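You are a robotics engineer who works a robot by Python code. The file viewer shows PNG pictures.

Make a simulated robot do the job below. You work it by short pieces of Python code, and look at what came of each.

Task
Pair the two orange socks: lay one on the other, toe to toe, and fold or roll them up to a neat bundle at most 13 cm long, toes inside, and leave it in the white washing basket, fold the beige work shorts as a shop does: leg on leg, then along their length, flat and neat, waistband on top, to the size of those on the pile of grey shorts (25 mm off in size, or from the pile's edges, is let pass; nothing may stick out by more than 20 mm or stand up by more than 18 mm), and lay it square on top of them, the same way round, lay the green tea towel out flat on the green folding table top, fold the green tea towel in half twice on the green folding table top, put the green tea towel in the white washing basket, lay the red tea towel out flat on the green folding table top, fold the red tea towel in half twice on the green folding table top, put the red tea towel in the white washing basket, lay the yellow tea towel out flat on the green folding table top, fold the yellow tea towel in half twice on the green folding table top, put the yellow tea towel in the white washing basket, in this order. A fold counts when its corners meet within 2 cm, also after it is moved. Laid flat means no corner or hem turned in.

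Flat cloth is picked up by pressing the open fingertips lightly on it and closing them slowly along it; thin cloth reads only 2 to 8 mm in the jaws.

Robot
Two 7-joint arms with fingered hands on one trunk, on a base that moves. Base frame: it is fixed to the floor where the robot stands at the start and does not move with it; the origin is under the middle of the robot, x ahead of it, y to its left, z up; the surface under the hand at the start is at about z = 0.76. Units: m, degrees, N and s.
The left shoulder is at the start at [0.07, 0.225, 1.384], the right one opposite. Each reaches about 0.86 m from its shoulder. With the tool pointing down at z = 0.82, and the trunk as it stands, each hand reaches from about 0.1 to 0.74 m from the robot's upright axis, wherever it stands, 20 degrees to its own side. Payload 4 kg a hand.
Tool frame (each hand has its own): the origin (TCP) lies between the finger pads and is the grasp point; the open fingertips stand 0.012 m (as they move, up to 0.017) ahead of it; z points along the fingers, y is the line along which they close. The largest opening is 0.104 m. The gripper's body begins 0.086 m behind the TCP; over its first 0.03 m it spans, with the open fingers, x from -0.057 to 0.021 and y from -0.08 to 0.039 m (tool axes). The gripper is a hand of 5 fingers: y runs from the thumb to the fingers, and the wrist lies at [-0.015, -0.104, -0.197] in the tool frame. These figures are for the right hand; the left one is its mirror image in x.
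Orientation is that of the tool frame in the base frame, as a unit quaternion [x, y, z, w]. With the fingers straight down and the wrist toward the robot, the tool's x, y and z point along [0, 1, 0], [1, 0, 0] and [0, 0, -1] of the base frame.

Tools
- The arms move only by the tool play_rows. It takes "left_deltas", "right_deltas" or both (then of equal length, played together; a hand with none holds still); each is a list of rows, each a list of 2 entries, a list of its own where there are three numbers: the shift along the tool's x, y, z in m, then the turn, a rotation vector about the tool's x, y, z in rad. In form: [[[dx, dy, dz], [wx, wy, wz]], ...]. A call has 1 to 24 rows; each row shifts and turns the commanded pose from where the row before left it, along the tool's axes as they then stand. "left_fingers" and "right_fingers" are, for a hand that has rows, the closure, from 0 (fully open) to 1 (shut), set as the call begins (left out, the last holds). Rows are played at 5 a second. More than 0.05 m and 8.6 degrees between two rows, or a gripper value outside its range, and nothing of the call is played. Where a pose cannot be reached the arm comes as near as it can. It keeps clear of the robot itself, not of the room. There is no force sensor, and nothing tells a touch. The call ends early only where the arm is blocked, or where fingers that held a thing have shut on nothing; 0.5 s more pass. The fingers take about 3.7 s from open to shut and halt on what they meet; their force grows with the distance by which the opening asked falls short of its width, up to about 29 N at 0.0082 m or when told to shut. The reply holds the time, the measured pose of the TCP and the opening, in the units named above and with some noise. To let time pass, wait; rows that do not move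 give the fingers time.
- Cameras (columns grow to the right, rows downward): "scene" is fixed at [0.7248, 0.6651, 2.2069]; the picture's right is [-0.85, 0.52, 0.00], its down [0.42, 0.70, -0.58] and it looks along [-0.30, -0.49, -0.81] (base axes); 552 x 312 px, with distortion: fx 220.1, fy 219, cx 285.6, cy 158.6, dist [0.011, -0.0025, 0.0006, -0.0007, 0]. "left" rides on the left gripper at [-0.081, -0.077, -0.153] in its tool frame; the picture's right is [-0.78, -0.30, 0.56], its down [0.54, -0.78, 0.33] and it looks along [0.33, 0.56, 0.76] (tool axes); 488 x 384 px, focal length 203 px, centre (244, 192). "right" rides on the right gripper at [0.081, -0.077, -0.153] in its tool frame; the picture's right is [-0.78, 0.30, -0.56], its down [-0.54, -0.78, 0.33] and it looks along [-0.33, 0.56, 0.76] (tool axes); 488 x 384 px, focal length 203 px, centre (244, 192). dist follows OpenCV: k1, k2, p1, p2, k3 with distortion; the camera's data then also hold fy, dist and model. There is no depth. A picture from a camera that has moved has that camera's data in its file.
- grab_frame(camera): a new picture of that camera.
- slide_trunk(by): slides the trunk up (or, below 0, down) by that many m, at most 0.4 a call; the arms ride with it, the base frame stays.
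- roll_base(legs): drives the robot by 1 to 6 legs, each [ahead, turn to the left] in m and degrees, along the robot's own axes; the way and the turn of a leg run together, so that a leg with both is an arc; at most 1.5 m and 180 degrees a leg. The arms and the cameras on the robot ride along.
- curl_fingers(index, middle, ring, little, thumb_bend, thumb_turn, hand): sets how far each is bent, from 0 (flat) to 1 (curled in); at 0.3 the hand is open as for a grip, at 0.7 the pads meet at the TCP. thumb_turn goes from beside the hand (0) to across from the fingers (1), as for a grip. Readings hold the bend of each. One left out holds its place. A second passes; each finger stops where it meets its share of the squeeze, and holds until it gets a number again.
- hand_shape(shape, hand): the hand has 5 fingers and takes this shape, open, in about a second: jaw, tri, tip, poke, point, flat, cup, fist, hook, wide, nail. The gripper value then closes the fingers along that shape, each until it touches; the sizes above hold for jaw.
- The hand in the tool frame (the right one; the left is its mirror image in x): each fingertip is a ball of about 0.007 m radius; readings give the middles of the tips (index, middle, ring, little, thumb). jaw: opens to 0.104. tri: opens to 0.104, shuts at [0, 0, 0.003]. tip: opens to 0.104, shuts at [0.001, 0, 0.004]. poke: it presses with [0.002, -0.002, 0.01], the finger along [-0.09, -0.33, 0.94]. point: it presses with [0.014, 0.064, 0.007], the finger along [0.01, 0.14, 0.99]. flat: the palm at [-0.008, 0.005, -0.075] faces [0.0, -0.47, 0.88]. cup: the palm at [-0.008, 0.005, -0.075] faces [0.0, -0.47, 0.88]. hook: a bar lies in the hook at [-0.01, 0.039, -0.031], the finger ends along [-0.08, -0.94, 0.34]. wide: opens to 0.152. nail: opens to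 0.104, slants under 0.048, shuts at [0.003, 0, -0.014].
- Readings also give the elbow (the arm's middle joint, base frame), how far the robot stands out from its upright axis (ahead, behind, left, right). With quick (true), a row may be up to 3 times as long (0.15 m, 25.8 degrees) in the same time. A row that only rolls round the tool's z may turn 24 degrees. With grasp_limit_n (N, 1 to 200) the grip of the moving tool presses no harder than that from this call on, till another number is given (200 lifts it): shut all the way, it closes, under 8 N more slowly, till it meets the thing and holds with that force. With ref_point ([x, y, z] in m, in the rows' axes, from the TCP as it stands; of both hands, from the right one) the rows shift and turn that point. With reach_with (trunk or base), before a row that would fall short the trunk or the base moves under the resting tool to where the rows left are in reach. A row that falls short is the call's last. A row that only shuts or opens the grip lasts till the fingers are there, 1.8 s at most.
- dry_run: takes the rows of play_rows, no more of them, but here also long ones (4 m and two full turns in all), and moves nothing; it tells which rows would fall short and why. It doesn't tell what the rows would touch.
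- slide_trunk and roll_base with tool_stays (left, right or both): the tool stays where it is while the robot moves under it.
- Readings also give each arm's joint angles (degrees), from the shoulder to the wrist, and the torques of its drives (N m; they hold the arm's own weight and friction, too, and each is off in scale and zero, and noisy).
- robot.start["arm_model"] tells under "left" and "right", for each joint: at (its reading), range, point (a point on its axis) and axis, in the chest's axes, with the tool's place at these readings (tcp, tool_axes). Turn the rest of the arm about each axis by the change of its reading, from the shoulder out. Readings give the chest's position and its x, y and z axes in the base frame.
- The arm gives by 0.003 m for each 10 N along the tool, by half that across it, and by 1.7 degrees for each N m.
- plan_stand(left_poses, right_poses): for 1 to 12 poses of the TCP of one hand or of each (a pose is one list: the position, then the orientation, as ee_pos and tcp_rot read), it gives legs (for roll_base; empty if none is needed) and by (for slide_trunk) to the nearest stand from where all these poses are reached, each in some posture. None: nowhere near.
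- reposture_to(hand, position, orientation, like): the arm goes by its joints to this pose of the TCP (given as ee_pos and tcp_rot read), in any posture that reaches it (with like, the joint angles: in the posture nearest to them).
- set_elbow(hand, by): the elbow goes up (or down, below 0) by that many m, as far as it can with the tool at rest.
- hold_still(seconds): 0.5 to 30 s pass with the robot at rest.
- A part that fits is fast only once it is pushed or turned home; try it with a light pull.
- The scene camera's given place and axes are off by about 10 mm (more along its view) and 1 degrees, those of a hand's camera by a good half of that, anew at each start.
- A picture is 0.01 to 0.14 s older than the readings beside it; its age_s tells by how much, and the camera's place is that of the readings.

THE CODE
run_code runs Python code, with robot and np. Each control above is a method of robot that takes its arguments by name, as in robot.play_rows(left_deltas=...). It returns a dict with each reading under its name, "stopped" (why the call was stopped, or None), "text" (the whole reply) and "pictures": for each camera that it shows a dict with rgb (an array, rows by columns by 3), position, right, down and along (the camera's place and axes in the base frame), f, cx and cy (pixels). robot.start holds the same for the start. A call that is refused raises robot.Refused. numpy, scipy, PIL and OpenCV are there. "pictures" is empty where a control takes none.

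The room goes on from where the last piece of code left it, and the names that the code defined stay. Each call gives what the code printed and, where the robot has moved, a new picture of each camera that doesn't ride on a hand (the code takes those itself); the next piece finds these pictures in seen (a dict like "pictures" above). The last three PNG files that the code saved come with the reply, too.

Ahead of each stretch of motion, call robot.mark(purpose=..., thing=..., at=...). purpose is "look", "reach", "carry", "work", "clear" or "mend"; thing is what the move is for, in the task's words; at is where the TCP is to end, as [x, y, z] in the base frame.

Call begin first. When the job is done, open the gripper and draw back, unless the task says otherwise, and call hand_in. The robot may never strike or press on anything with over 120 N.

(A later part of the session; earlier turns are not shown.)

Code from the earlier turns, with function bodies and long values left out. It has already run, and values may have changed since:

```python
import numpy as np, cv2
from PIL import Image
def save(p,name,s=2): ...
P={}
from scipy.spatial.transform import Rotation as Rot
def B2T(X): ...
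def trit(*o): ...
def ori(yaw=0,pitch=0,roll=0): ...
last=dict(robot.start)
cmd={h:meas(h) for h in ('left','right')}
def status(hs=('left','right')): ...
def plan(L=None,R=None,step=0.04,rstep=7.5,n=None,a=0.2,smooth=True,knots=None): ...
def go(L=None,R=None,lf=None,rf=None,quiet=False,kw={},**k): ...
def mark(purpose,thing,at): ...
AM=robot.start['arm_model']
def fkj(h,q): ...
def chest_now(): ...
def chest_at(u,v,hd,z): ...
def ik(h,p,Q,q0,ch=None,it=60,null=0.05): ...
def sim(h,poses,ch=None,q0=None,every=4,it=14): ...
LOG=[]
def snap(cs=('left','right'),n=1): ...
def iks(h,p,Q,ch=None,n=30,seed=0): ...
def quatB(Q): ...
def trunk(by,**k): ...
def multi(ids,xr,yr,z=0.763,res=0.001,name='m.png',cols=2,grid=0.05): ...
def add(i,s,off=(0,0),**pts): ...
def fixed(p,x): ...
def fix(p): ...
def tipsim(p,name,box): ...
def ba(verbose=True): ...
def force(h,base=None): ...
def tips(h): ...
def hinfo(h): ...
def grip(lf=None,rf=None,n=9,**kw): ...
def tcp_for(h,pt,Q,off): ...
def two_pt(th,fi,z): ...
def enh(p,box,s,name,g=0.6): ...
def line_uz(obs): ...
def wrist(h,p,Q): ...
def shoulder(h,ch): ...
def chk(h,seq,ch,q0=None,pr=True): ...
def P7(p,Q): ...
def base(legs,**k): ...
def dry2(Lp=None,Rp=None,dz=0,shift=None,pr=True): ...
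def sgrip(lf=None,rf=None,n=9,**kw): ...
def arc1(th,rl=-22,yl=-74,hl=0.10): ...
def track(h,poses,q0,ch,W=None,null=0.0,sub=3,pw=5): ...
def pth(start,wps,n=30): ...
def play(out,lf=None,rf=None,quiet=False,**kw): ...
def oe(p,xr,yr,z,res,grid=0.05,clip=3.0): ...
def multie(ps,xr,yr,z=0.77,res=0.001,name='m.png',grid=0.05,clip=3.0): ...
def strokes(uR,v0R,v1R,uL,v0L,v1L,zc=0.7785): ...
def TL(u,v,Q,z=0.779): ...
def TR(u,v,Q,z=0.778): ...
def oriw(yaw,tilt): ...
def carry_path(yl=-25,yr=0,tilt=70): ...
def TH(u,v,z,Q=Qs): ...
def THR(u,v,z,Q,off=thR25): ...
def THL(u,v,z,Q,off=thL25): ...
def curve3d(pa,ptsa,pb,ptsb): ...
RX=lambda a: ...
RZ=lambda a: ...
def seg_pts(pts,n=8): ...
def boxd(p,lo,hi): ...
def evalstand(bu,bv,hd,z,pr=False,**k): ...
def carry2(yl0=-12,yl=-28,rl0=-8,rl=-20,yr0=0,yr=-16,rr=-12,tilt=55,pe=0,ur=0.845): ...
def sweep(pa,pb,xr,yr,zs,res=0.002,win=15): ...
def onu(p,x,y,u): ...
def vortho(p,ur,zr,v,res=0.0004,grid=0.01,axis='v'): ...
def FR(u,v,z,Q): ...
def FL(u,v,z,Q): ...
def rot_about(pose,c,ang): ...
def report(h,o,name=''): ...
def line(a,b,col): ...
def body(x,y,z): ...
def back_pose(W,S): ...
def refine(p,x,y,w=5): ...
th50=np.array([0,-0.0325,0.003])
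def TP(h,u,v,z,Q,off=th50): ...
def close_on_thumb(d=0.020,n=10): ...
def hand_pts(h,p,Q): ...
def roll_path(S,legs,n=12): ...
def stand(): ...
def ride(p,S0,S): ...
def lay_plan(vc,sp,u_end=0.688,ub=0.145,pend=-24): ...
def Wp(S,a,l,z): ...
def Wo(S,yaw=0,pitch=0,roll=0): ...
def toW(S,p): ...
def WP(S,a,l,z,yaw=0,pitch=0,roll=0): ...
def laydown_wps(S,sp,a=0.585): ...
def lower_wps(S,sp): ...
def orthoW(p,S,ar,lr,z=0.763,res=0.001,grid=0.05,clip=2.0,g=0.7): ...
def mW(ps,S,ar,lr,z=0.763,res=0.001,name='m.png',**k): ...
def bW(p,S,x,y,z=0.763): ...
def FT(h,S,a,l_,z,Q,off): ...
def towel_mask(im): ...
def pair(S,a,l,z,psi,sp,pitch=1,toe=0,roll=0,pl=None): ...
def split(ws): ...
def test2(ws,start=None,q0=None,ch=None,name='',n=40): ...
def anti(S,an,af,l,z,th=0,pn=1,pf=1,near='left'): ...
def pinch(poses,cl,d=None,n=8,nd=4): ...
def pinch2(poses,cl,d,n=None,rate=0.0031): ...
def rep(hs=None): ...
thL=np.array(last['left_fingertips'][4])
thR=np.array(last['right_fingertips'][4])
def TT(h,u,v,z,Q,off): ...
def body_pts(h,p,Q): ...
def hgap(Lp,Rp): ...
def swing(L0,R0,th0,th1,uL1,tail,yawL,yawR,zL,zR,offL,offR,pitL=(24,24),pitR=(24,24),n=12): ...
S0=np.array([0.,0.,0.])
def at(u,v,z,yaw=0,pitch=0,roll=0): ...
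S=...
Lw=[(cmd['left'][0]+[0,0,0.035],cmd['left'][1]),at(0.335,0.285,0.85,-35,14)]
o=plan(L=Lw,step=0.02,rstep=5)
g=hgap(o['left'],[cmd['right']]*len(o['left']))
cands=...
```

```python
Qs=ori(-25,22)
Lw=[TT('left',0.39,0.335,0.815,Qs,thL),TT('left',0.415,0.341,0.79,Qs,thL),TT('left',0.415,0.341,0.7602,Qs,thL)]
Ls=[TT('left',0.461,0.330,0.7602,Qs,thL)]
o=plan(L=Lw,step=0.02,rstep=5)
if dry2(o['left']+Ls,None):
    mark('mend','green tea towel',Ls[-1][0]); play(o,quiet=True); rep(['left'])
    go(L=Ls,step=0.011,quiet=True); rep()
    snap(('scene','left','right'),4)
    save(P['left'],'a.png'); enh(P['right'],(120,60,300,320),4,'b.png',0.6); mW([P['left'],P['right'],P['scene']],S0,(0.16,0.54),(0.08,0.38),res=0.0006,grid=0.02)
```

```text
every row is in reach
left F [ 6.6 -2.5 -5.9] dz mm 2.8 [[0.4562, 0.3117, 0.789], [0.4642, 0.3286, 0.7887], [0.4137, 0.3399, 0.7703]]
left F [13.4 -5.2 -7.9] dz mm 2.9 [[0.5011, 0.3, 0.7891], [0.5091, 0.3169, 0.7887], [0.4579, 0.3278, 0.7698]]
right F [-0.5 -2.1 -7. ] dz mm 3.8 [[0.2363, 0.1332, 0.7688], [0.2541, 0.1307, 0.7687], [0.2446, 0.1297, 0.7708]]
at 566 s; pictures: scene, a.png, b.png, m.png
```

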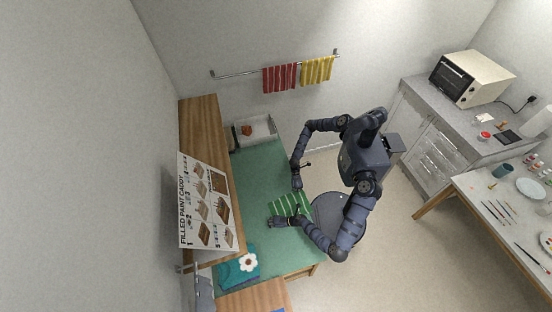

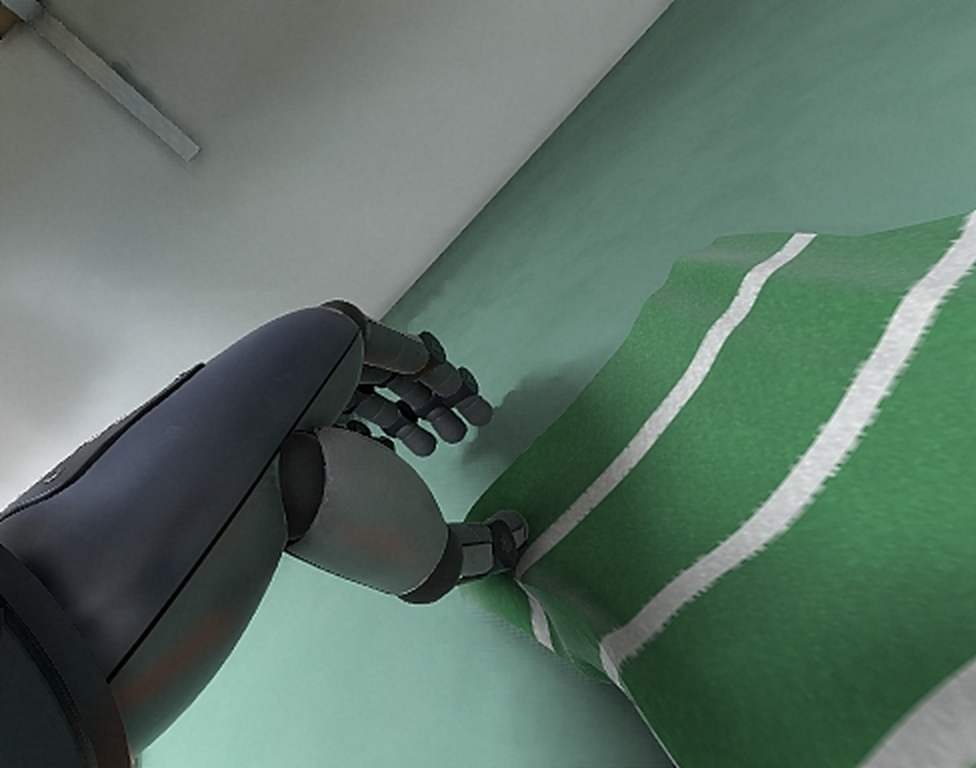

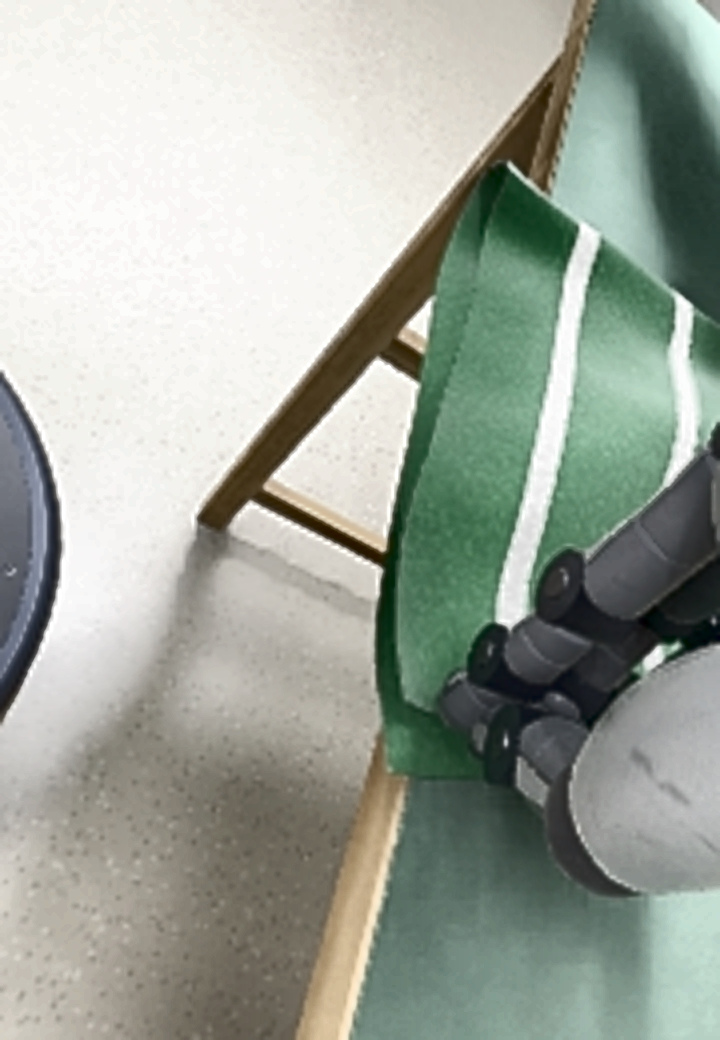

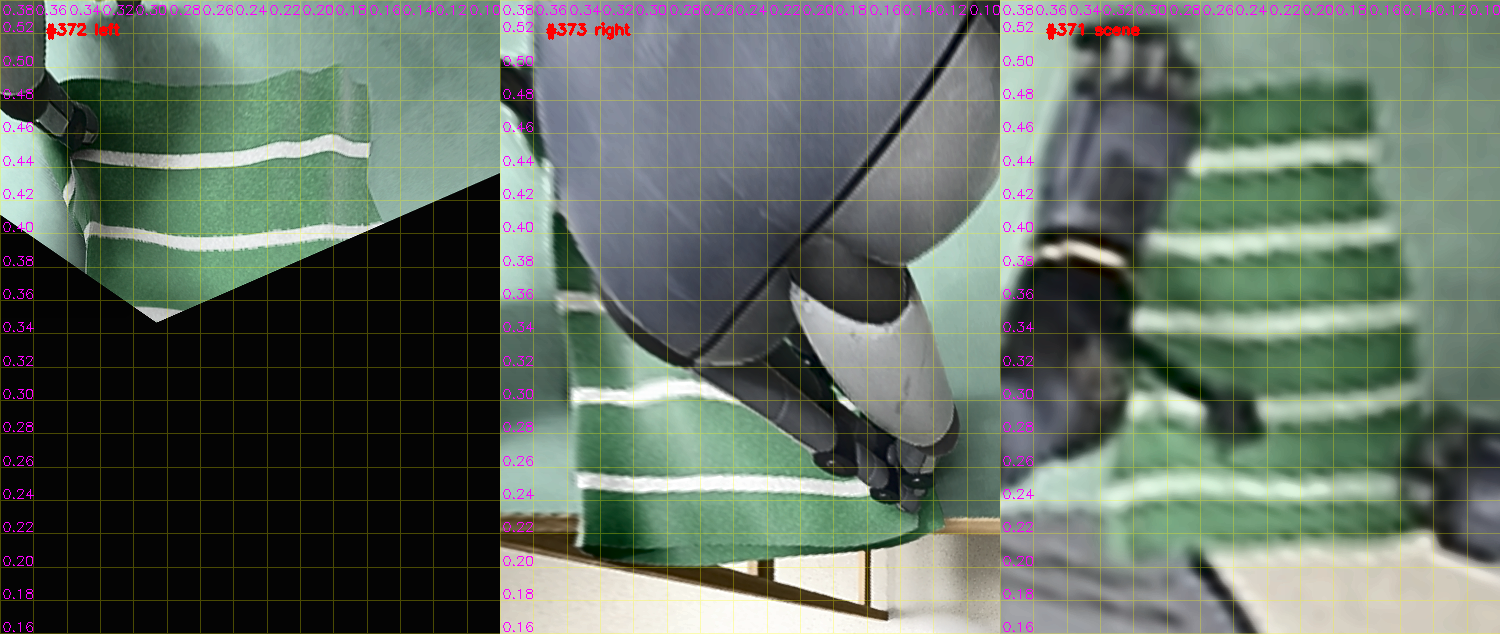

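```python
p0,Q0=cmd['right']
mark('work','green tea towel',p0+[-0.011,0,0])
go(R=[(p0+[-0.011,0,0.0005],Q0)],n=4,quiet=True); rep(['right'])
mark('clear','green tea towel',np.array([0.215,0.125,0.83]))
p0,Q0=cmd['right']; pl,Ql=cmd['left']
o={'right':[(p0+[0,0,z],Q0) for z in (0.004,0.007,0.010,0.014,0.022,0.035)],'left':[(pl+[0,0,z],Ql) for z in (0.004,0.010,0.02,0.03,0.04,0.05)]}
play(o,rf=0.62,quiet=True)
Lw=[at(0.40,0.335,0.86,-16,26),at(0.335,0.33,0.865,-10,30)]; Rw=[at(0.225,0.122,0.825,68,8),at(0.215,0.115,0.835,50,15)]
o=plan(L=Lw,R=Rw,step=0.025,rstep=6)
if dry2(o['left'],o['right']):
    play(o,quiet=True)
    snap(('scene','left','right'),4)
    save(P['left'],'a.png'); save(P['right'],'b.png'); mW([P['left'],P['right'],P['scene']],S0,(0.16,0.54),(0.08,0.38),res=0.0006,grid=0.02)
```

```text
right F [-3.9 -1.7 -4.6] dz mm 3.2 [[0.2268, 0.1328, 0.7687], [0.2446, 0.1303, 0.7686], [0.2351, 0.1293, 0.7707]]
   every row is in reach
at 570 s; pictures: scene, a.png, b.png, m.png
```

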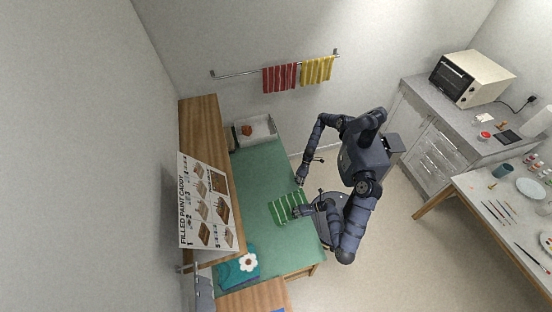

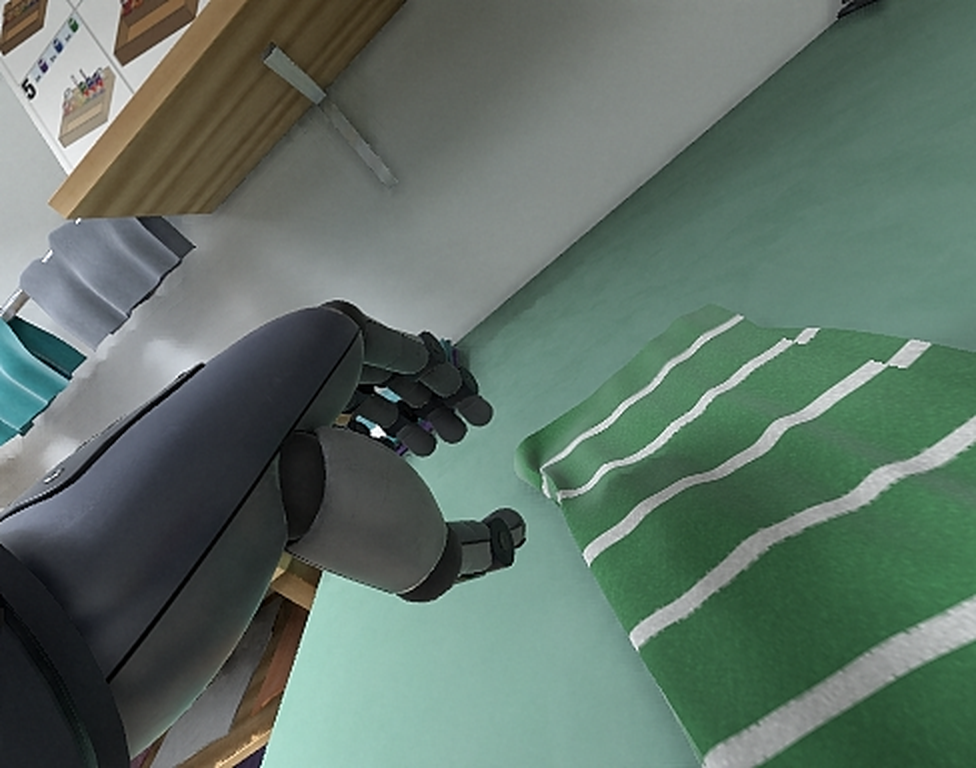

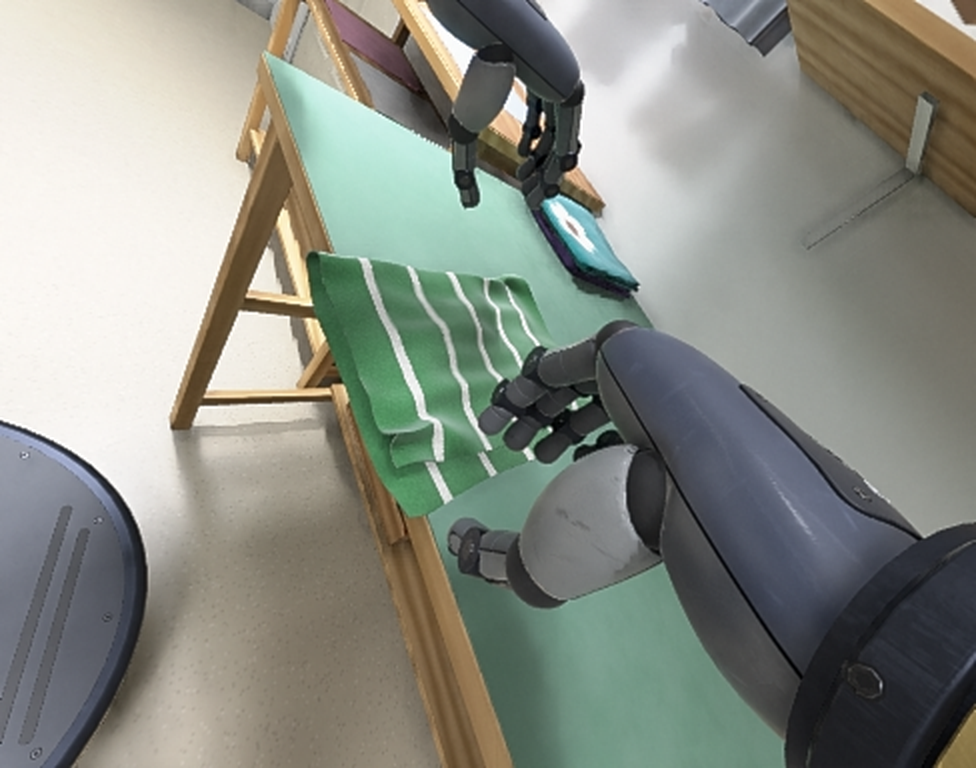

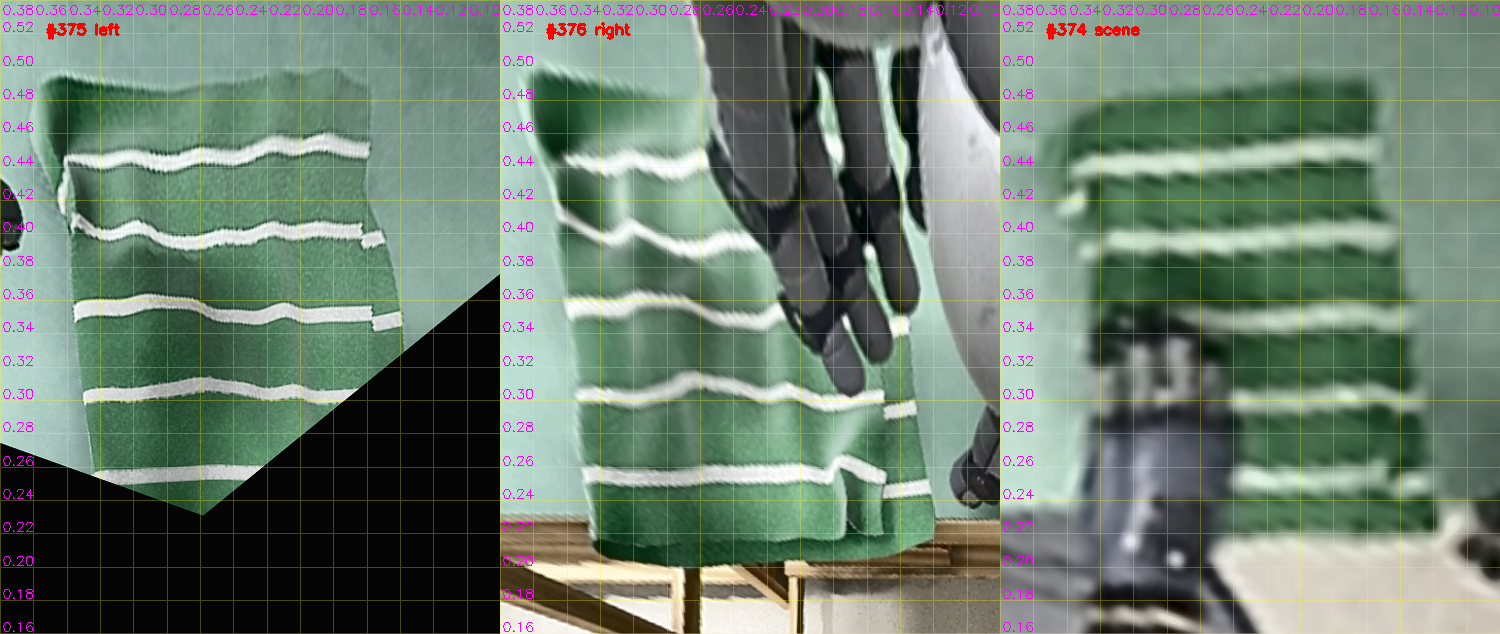

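```python
def Qc(h,pitch,yaw=0,toe=11): return ori(yaw,pitch)@Rot.from_euler('y',toe if h=='right' else -toe,degrees=True).as_matrix()
def CP(u,vL,vR,z,pitch,yaw=0,toe=11,uL=None,zL=None): return ((np.array([u if uL is None else uL,vL,z if zL is None else zL]),Qc('left',pitch,yaw,toe)),(np.array([u,vR,z]),Qc('right',pitch,yaw,toe)))
print(stand())
seq=[CP(0.19,0.32,0.15,0.80,45),CP(0.175,0.312,0.17,0.755,60,toe=16),CP(0.215,0.312,0.17,0.757,60,toe=16),CP(0.224,0.312,0.142,0.765,60),CP(0.28,0.312,0.142,0.83,45),CP(0.345,0.312,0.142,0.885,20),CP(0.47,0.33,0.16,0.785,-25)]
Lw,Rw=split(seq); print('gap',hgap(Lw,Rw))
for k in (2,4,7):
    o=plan(L=Lw[:k],R=Rw[:k],step=0.045,rstep=8); dry2(o['left'],o['right'])
r=test2(seq[:4]); r=test2(seq)
```

```text
[ -0.0999   0.2576 -13.7796]
gap 0.026172352795003906
   every row is in reach
   every row is in reach
   every row is in reach
    l err 0.001 mg 1(j6) q_end [17, 30, -113, 93, -79, -112, 126] elb [0.13 0.59 0.95] wr [0.01 0.36 0.77] | tow 0.969 shelf 0.450 bask 0.782 zmin 0.76
    r err 0.000 mg 15(j4) q_end [-34, 1, -16, 92, -15, 38, 10] elb [-0.25  0.06  0.95] wr [0.01 0.09 0.77] | tow 0.348 shelf 0.540 bask 0.385 zmin 0.76
    l err 0.000 mg 1(j6) q_end [59, 44, -84, 85, 62, -58, 66] elb [0.28 0.62 1.1 ] wr [0.46 0.38 1.  ] | tow 0.951 shelf 0.242 bask 0.770 zmin 0.76
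    r err 0.000 mg 9(j2) q_end [41, -14, -20, 51, 10, -80, 16] elb [0.15 0.05 1.  ] wr [0.46 0.11 1.  ] | tow 0.352 shelf 0.242 bask 0.389 zmin 0.76
at 570 s; pictures: scene
```

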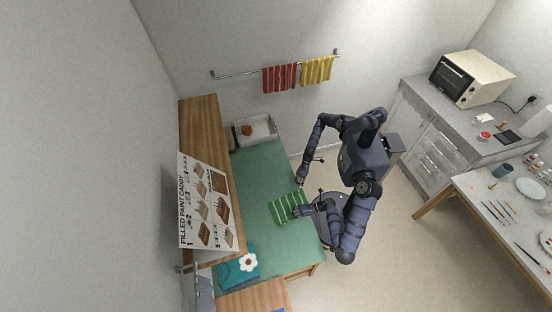

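```python
import time
snap(('left','right','scene'),3)
save(P['left'],'l.png',2); save(P['right'],'r.png',2); save(P['scene'],'s.png',2)
status()
```

```text
left T [0.3331 0.3297 0.8639] ypr [-10.2  30.2   0. ] err mm [-1.9 -0.3 -1.1] gap 0.0402 elbow [0.214 0.671 1.065] q [40.5, 52.8, -101.8, 133.2, -35.3, -89.0, 103.0]
right T [0.2137 0.1159 0.8359] ypr [49.6 15.6 -0.2] err mm [-1.3  0.9  0.9] gap 0.0392 elbow [-0.077 -0.244  1.035] q [17.3, 53.8, -61.1, 128.2, 36.8, -33.5, 3.1]
 t 570.3 base [-0.0314, 0.2764, -28.1] chest [-0.0999  0.2576  1.2311] stopped None
at 570 s; pictures: l.png, r.png, s.png
```

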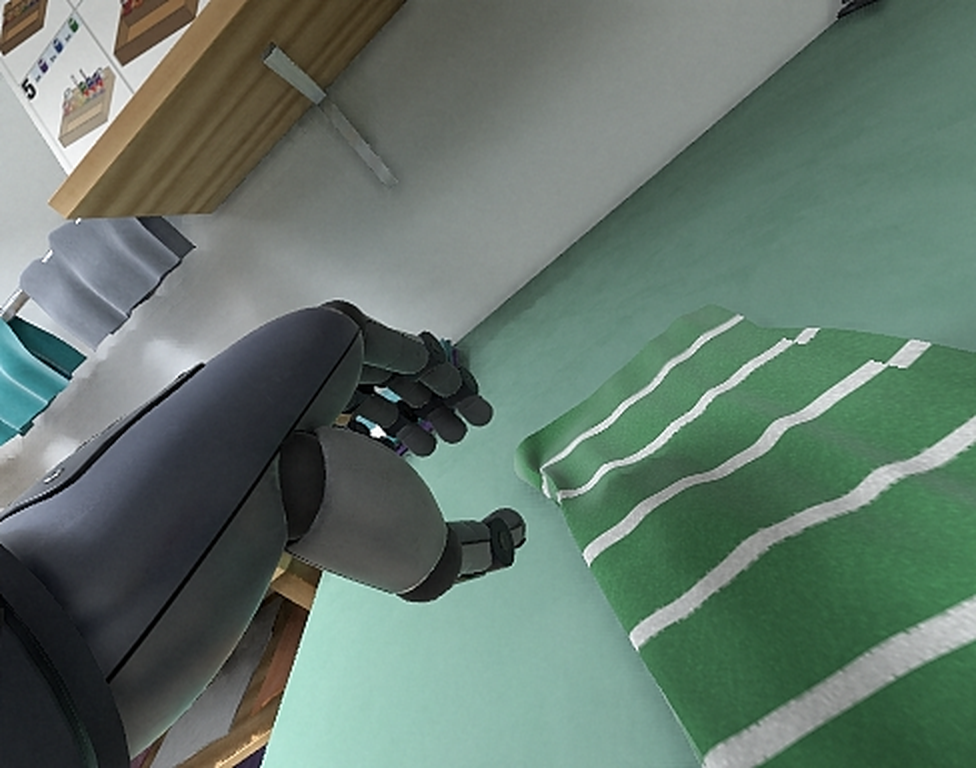

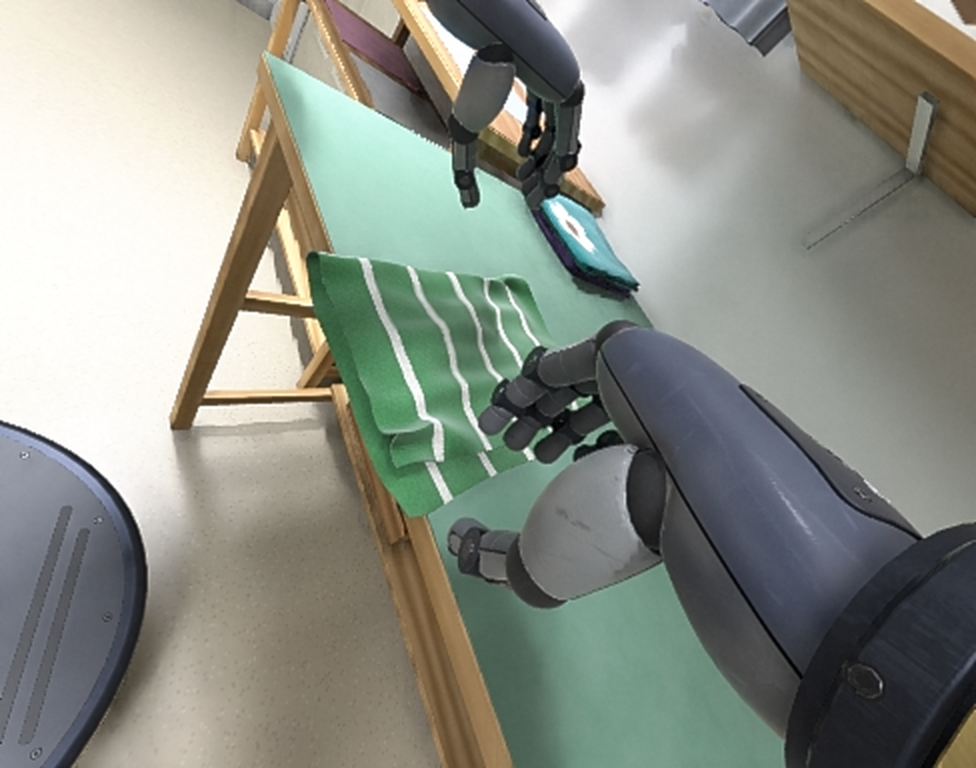

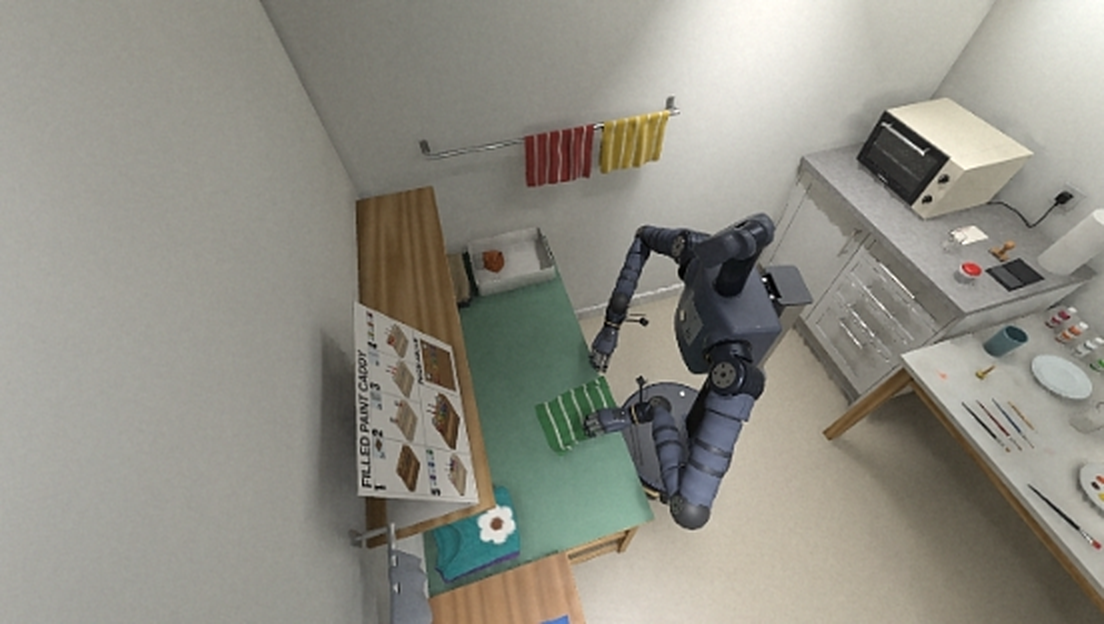

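```python
print(thL,thR,th50)
for h in cmd: hinfo(h)
mW([P['left'],P['right']],S,(0.15,0.55),(0.05,0.42),res=0.0006)
```

```text
[ 0.0003 -0.0276  0.0028] [ 0.0001 -0.0295  0.0038] [ 0.     -0.0325  0.003 ]
left tips tool [[-0.0071, 0.0268, 0.0042], [0.0116, 0.0266, 0.0046], [0.0277, 0.0278, -0.0001], [0.043, 0.029, -0.0121], [0.0001, -0.0272, 0.003]] bend [0.55, 0.55, 0.55, 0.55, 0.55, 1.0] 
   tip bottom z [0.8667 0.8663 0.871  0.882  0.8406] tau [8.83, 4.75, 3.92, 4.55, -0.9, -0.16, -0.02]
right tips tool [[0.0055, 0.027, 0.0052], [-0.0103, 0.0263, 0.0036], [-0.0278, 0.0285, 0.0001], [-0.0432, 0.0286, -0.0123], [0.0004, -0.0279, 0.0027]] bend [0.55, 0.55, 0.55, 0.55, 0.56, 1.0] 
   tip bottom z [0.8311 0.8326 0.8366 0.8486 0.8188] tau [7.09, 3.61, 3.45, 8.24, 0.05, 1.2, -0.02]
at 570 s; pictures: m.png
```

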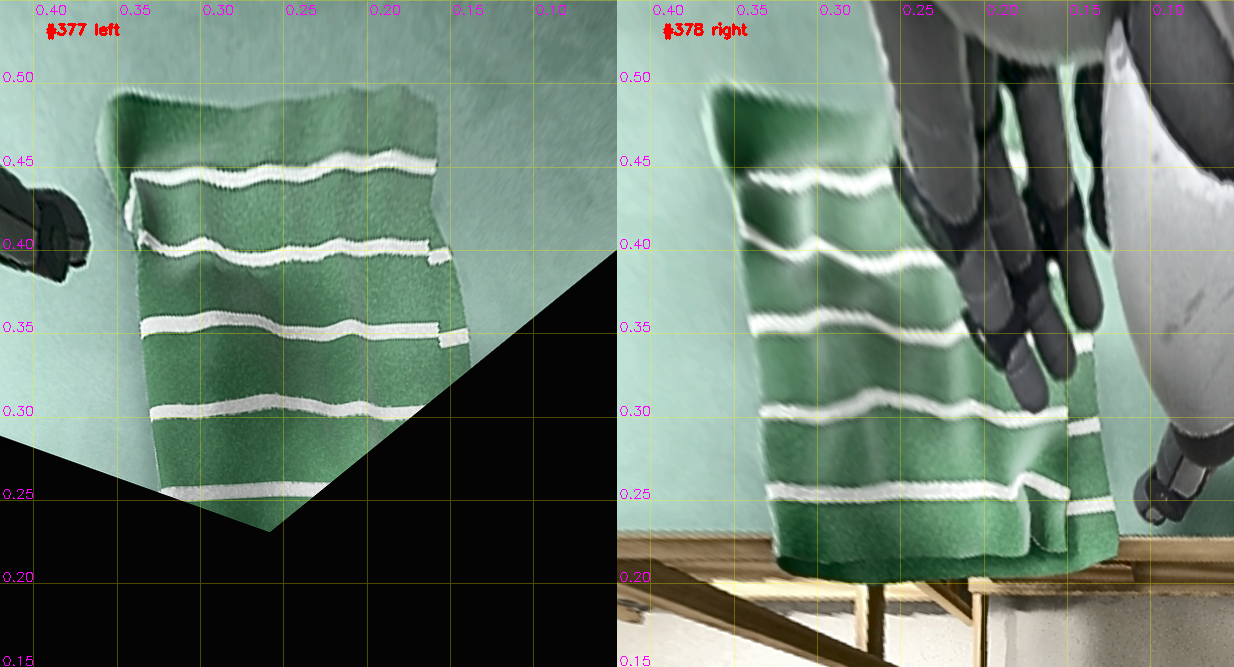

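```python
print(np.array(AM['left']['range']).tolist())
c,C=chest_now(); print(c, fkj('left',last['left_joint angles'])[2].round(3))
def seq(pc,yaw=0):
    return [CP(0.19,0.32,0.17,0.80,45,yaw),CP(0.175,0.312,0.17,0.755,pc,yaw,toe=16),CP(0.224,0.312,0.142,0.765,pc,yaw),CP(0.28,0.318,0.148,0.83,45,yaw),CP(0.345,0.326,0.156,0.885,20,yaw),CP(0.47,0.34,0.175,0.785,-25,yaw)]
S_now=stand()
for hd,bk in ((S_now[2],0),(0,0),(0,0.04),(5,0.03)):
    Sn=np.array([S_now[0]-bk,S_now[1],hd]); ch=(np.array([Sn[0],Sn[1],c[2]]),RZ(hd))
    st={h:(ride(cmd[h][0],S_now,Sn),RZ(hd-S_now[2])@cmd[h][1]) for h in cmd}
    for pc in (50,60):
        print(hd,bk,pc)
        ws=seq(pc)
        for h,k in (('left',0),('right',1)):
            o=track(h,pth(st[h],[w[k] for w in ws[:3]],30),last[h+'_joint angles'],ch,null=0.02); report(h,o,'clamp')
            o2=track(h,pth(ws[2][k],[w[k] for w in ws[3:]],30),o[-1][0],ch,null=0.02); report(h,o2,'fold ')
```

```text
[[-66.0, 170.0], [-23.0, 147.0], [-147.0, 147.0], [2.0, 144.0], [-164.0, 164.0], [-115.0, 115.0], [-172.0, 172.0]]
[-0.0999  0.2576  1.2311] [[ 0.07   0.155  0.   ]
 [ 0.07   0.225  0.   ]
 [ 0.109  0.304 -0.045]
 [ 0.206  0.476 -0.166]
 [ 0.216  0.383 -0.204]
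 [ 0.213  0.177 -0.249]
 [ 0.264  0.18  -0.271]]
-13.779564608123444 0 50
   clamp l err 0.000 mg 8(j6) q_end [13, 35, -104, 102, -77, -102, 123] elb [0.12 0.62 0.96] wr [0.01 0.36 0.81] | tow 0.969 shelf 0.451 bask 0.783 zmin 0.79
   fold  l err 0.000 mg 7(j4) q_end [52, 45, -74, 86, 59, -62, 62] elb [0.27 0.62 1.08] wr [0.46 0.39 1.  ] | tow 0.965 shelf 0.242 bask 0.777 zmin 0.83
   clamp r err 0.000 mg 15(j4) q_end [-36, 1, -17, 101, -20, 22, 16] elb [-0.26  0.06  0.95] wr [0.01 0.09 0.81] | tow 0.352 shelf 0.541 bask 0.386 zmin 0.79
   fold  r err 0.000 mg 8(j2) q_end [41, -15, -21, 50, 9, -79, 17] elb [0.15 0.06 1.  ] wr [0.46 0.12 1.  ] | tow 0.605 shelf 0.242 bask 0.478 zmin 0.83
-13.779564608123444 0 60
   clamp l err 0.000 mg 5(j6) q_end [11, 32, -104, 93, -85, -107, 125] elb [0.11 0.6  0.94] wr [0.01 0.36 0.77] | tow 0.969 shelf 0.452 bask 0.782 zmin 0.76
   fold  l err 0.000 mg 7(j4) q_end [51, 45, -73, 86, 58, -63, 62] elb [0.27 0.62 1.08] wr [0.46 0.39 1.  ] | tow 0.965 shelf 0.242 bask 0.777 zmin 0.80
   clamp r err 0.000 mg 15(j4) q_end [-34, -1, -15, 92, -18, 39, 13] elb [-0.25  0.07  0.95] wr [0.01 0.09 0.77] | tow 0.353 shelf 0.542 bask 0.387 zmin 0.76
   fold  r err 0.000 mg 8(j2) q_end [41, -15, -21, 50, 9, -79, 17] elb [0.15 0.06 1.  ] wr [0.46 0.12 1.  ] | tow 0.605 shelf 0.242 bask 0.478 zmin 0.79
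0 0 50
   clamp l err 0.000 mg 11(j4) q_end [19, 31, -108, 100, -76, -91, 121] elb [0.06 0.63 0.95] wr [0.01 0.36 0.81] | tow 0.979 shelf 0.548 bask 0.787 zmin 0.79
   fold  l err 0.000 mg 14(j4) q_end [58, 24, -77, 71, 59, -64, 53] elb [0.23 0.6  1.07] wr [0.46 0.39 1.  ] | tow 0.965 shelf 0.242 bask 0.777 zmin 0.83
   clamp r err 0.000 mg 12(j1) q_end [-44, -6, -5, 103, -20, 29, 17] elb [-0.25  0.07  0.98] wr [0.01 0.09 0.81] | tow 0.366 shelf 0.488 bask 0.329 zmin 0.79
   fold  r err 0.000 mg 12(j4) q_end [31, -5, -10, 71, 7, -88, 17] elb [0.15 0.06 0.96] wr [0.46 0.12 1.  ] | tow 0.608 shelf 0.242 bask 0.471 zmin 0.83
0 0 60
   clamp l err 0.000 mg 11(j4) q_end [18, 27, -109, 91, -85, -96, 125] elb [0.06 0.62 0.94] wr [0.01 0.36 0.77] | tow 0.978 shelf 0.550 bask 0.788 zmin 0.76
   fold  l err 0.000 mg 14(j4) q_end [57, 24, -77, 71, 59, -65, 53] elb [0.23 0.6  1.07] wr [0.46 0.39 1.  ] | tow 0.965 shelf 0.242 bask 0.777 zmin 0.80
   clamp r err 0.000 mg 12(j1) q_end [-41, -8, -2, 94, -19, 45, 13] elb [-0.23  0.08  0.97] wr [0.01 0.09 0.77] | tow 0.366 shelf 0.491 bask 0.330 zmin 0.76
   fold  r err 0.000 mg 12(j4) q_end [31, -5, -10, 71, 7, -88, 17] elb [0.15 0.06 0.96] wr [0.46 0.12 1.  ] | tow 0.608 shelf 0.242 bask 0.471 zmin 0.79
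0 0.04 50
   clamp l err 0.000 mg 11(j4) q_end [23, 31, -106, 99, -73, -88, 123] elb [0.04 0.63 0.96] wr [0.01 0.36 0.81] | tow 0.978 shelf 0.585 bask 0.787 zmin 0.79
   fold  l err 0.000 mg 19(j4) q_end [61, 18, -79, 57, 65, -61, 45] elb [0.21 0.57 1.08] wr [0.46 0.39 1.  ] | tow 0.965 shelf 0.242 bask 0.777 zmin 0.83
   clamp r err 0.000 mg 14(j4) q_end [-38, -6, -5, 102, -21, 24, 18] elb [-0.26  0.07  0.96] wr [0.01 0.09 0.81] | tow 0.366 shelf 0.526 bask 0.357 zmin 0.79
   fold  r err 0.000 mg 17(j4) q_end [39, -4, -11, 57, 10, -82, 17] elb [0.15 0.06 0.99] wr [0.46 0.12 1.  ] | tow 0.606 shelf 0.242 bask 0.471 zmin 0.83
0 0.04 60
   clamp l err 0.000 mg 11(j4) q_end [21, 27, -107, 90, -82, -93, 127] elb [0.03 0.62 0.95] wr [0.01 0.36 0.77] | tow 0.978 shelf 0.587 bask 0.788 zmin 0.76
   fold  l err 0.000 mg 19(j4) q_end [61, 18, -79, 57, 65, -62, 45] elb [0.21 0.57 1.08] wr [0.46 0.39 1.  ] | tow 0.965 shelf 0.242 bask 0.777 zmin 0.80
   clamp r err 0.000 mg 14(j4) q_end [-36, -8, -2, 93, -19, 40, 14] elb [-0.24  0.08  0.95] wr [0.01 0.09 0.77] | tow 0.366 shelf 0.527 bask 0.357 zmin 0.76
   fold  r err 0.000 mg 16(j2) q_end [39, -4, -11, 57, 10, -82, 17] elb [0.15 0.06 0.99] wr [0.46 0.12 1.  ] | tow 0.606 shelf 0.242 bask 0.472 zmin 0.79
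5 0.03 50
   clamp l err 0.000 mg 11(j4) q_end [24, 28, -108, 98, -73, -85, 122] elb [0.02 0.64 0.96] wr [0.01 0.36 0.81] | tow 0.977 shelf 0.601 bask 0.787 zmin 0.79
   fold  l err 0.000 mg 21(j4) q_end [62, 11, -80, 53, 65, -62, 43] elb [0.21 0.56 1.08] wr [0.46 0.39 1.  ] | tow 0.965 shelf 0.242 bask 0.777 zmin 0.83
   clamp r err 0.000 mg 12(j2) q_end [-42, -9, 0, 103, -20, 27, 18] elb [-0.25  0.07  0.98] wr [0.01 0.09 0.81] | tow 0.374 shelf 0.501 bask 0.329 zmin 0.79
   fold  r err 0.000 mg 13(j4) q_end [33, 0, -7, 68, 10, -87, 18] elb [0.15 0.06 0.96] wr [0.46 0.12 1.  ] | tow 0.608 shelf 0.242 bask 0.468 zmin 0.83
5 0.03 60
   clamp l err 0.000 mg 11(j4) q_end [22, 25, -109, 89, -83, -90, 127] elb [0.02 0.62 0.95] wr [0.01 0.36 0.77] | tow 0.976 shelf 0.603 bask 0.788 zmin 0.76
   fold  l err 0.000 mg 21(j4) q_end [62, 11, -79, 53, 64, -62, 43] elb [0.2  0.56 1.08] wr [0.46 0.39 1.  ] | tow 0.965 shelf 0.242 bask 0.777 zmin 0.80
   clamp r err 0.000 mg 11(j2) q_end [-39, -10, 2, 94, -18, 43, 14] elb [-0.23  0.08  0.97] wr [0.01 0.09 0.77] | tow 0.375 shelf 0.502 bask 0.330 zmin 0.76
   fold  r err 0.000 mg 13(j4) q_end [33, 0, -7, 68, 10, -87, 18] elb [0.15 0.06 0.96] wr [0.46 0.12 1.  ] | tow 0.609 shelf 0.242 bask 0.468 zmin 0.79
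at 570 s; pictures: none, as the robot has not moved
```

```python
mark('reach','green tea towel',[0.222,0.31,0.764])
base([[-0.04,13.8]])
mid_off=np.array([-0.011,0.007,0.004])
QL=Qc('left',58,3,12); QR=Qc('right',58,3,12)
Rh=TT('right',0.238,0.160,0.782,QR,mid_off); print(Rh[0])
Lw=[(np.array([0.205,0.35,0.825]),Qc('left',46,3,12)),(np.array([0.192,0.312,0.778]),Qc('left',56,3,14)),(np.array([0.2225,0.309,0.7635]),QL)]
Rw=[(np.array([0.185,0.172,0.815]),Qc('right',42,12,12)),(np.array([0.190,0.168,0.778]),Qc('right',56,3,16)),(np.array([0.224,Rh[0][1],0.776]),QR)]
o=plan(Lw,Rw,step=0.025,rstep=6); print(len(o['left']),'gap',hgap(o['left'],o['right']))
print([round(hgap([a],[b]),3) for a,b in zip(o['left'],o['right'])])
dry2(o['left'],o['right'])
```

```text
left T [0.264  0.4359 0.8642] ypr [ 3.4 30.3  0.1] err mm [0. 0. 0.] gap 0.0402 elbow [0.067 0.738 1.065] q [40.5, 52.7, -101.6, 133.1, -35.1, -88.9, 102.9]
right T [0.1985 0.2003 0.8352] ypr [63.7 15.6 -0.4] err mm [0. 0. 0.] gap 0.0392 elbow [ 0.003 -0.218  1.034] q [17.4, 53.7, -61.2, 128.0, 36.8, -33.4, 2.9]
 t 571.9 base [-0.0739, 0.2837, -14.1] chest [-0.1404  0.2628  1.2311] stopped None
base T [-0.1417  0.2567] 0.20000000000000107
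[0.2285 0.1694 0.7863]
16 gap 0.013871038220634027
[np.float64(0.113), np.float64(0.115), np.float64(0.121), np.float64(0.128), np.float64(0.136), np.float64(0.132), np.float64(0.119), np.float64(0.104), np.float64(0.088), np.float64(0.072), np.float64(0.062), np.float64(0.05), np.float64(0.033), np.float64(0.027), np.float64(0.016), np.float64(0.014)]
   every row is in reach
at 572 s; pictures: scene
```

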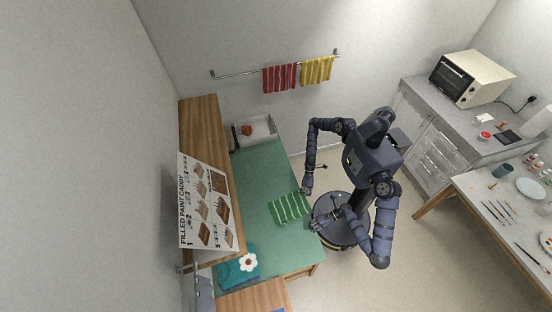

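```python
QL=Qc('left',58,3,13); QR=Qc('right',58,3,18)
Rh=TT('right',0.238,0.160,0.782,QR,mid_off); print(Rh[0])
Lw=[(np.array([0.205,0.35,0.825]),Qc('left',46,3,12)),(np.array([0.192,0.313,0.778]),Qc('left',56,3,14)),(np.array([0.2225,0.309,0.7635]),QL)]
Rw=[(np.array([0.185,0.168,0.815]),Qc('right',42,14,14)),(np.array([0.190,0.164,0.778]),Qc('right',56,3,18)),(np.array([0.222,Rh[0][1],0.775]),QR)]
o=plan(Lw,Rw,step=0.025,rstep=6); g=hgap(o['left'],o['right']); print(len(o['left']),'gap',g)
if g>0.025 and dry2(o['left'],o['right']):
    play(o,lf=0.35,rf=0.35)
    tb={h:np.array(last[h+'_joint torques']) for h in cmd}
    rep()
    snap(n=3); save(P['left'],'l.png',2); save(P['right'],'r.png',2)
```

```text
[0.2277 0.1687 0.7869]
16 gap 0.029997731009461865
   every row is in reach
left T [0.2231 0.3089 0.7637] ypr [  3.   57.7 -13.2] err mm [ 0.6 -0.1  0.2] gap 0.0664 elbow [0.047 0.612 0.948] q [23.8, 25.3, -110.5, 90.3, -76.8, -95.5, 126.9]
right T [0.2223 0.1688 0.7751] ypr [ 2.8 57.7 18.1] err mm [0.3 0.1 0.1] gap 0.0664 elbow [-0.238  0.012  0.948] q [-34.2, 5.0, -12.9, 96.2, -6.9, 34.1, 12.6]
 t 575.6 base [-0.074, 0.2838, -14.1] chest [-0.14    0.2625  1.2315] stopped None
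left F [0. 0. 0.] dz mm 0.2 [[0.2474, 0.3032, 0.7961], [0.2494, 0.3194, 0.7943], [0.2025, 0.3077, 0.7271]]
right F [0. 0. 0.] dz mm 0.1 [[0.2453, 0.1776, 0.8088], [0.2508, 0.1608, 0.8063], [0.2017, 0.1689, 0.7379]]
at 576 s; pictures: scene, l.png, r.png
```

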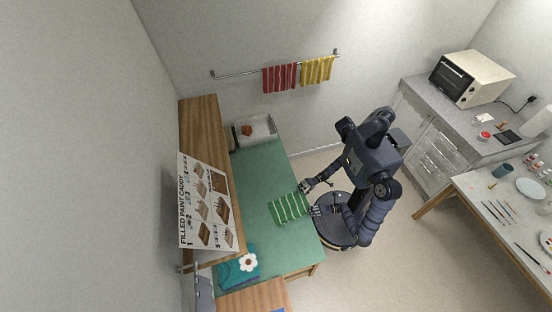

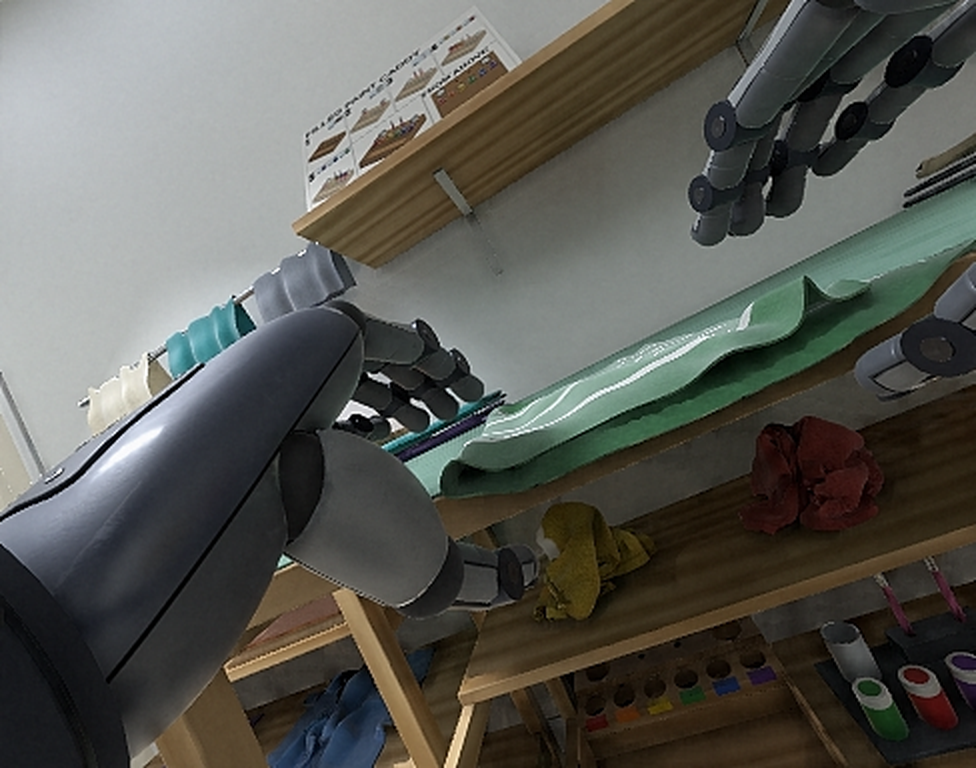

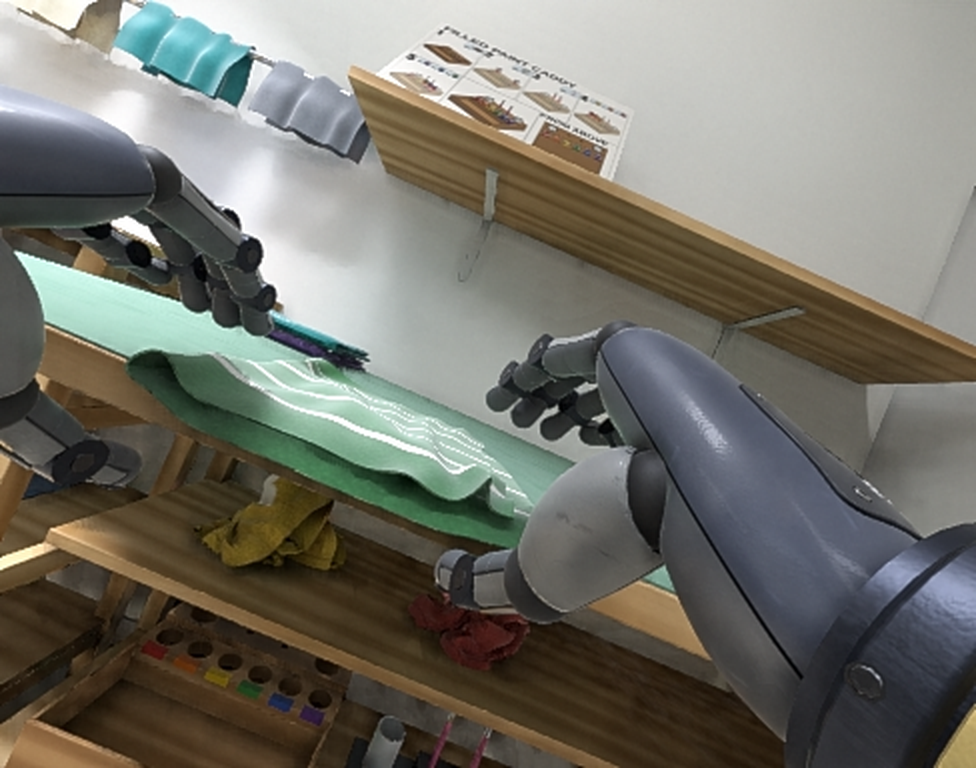

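```python
pl,pr=P['left'],P['right']
print('tent',trit((pl,806/2,277/2),(pr,492/2,477/2)))
print('crease',trit((pl,441/2,480/2),(pr,128/2,368/2)))
a=vortho(pl,(0.10,0.35),(0.72,0.81),0.214,res=0.00022,axis='u'); b=vortho(pr,(0.10,0.35),(0.72,0.81),0.214,res=0.00022,axis='u')
Image.fromarray(np.vstack([a,b])).save('m.png')
```

```text
tent (array([0.2274, 0.1664, 0.7752]), [0.0018, 0.0018])
crease (array([0.1953, 0.3144, 0.7658]), [0.0048, 0.0048])
at 576 s; pictures: m.png
```

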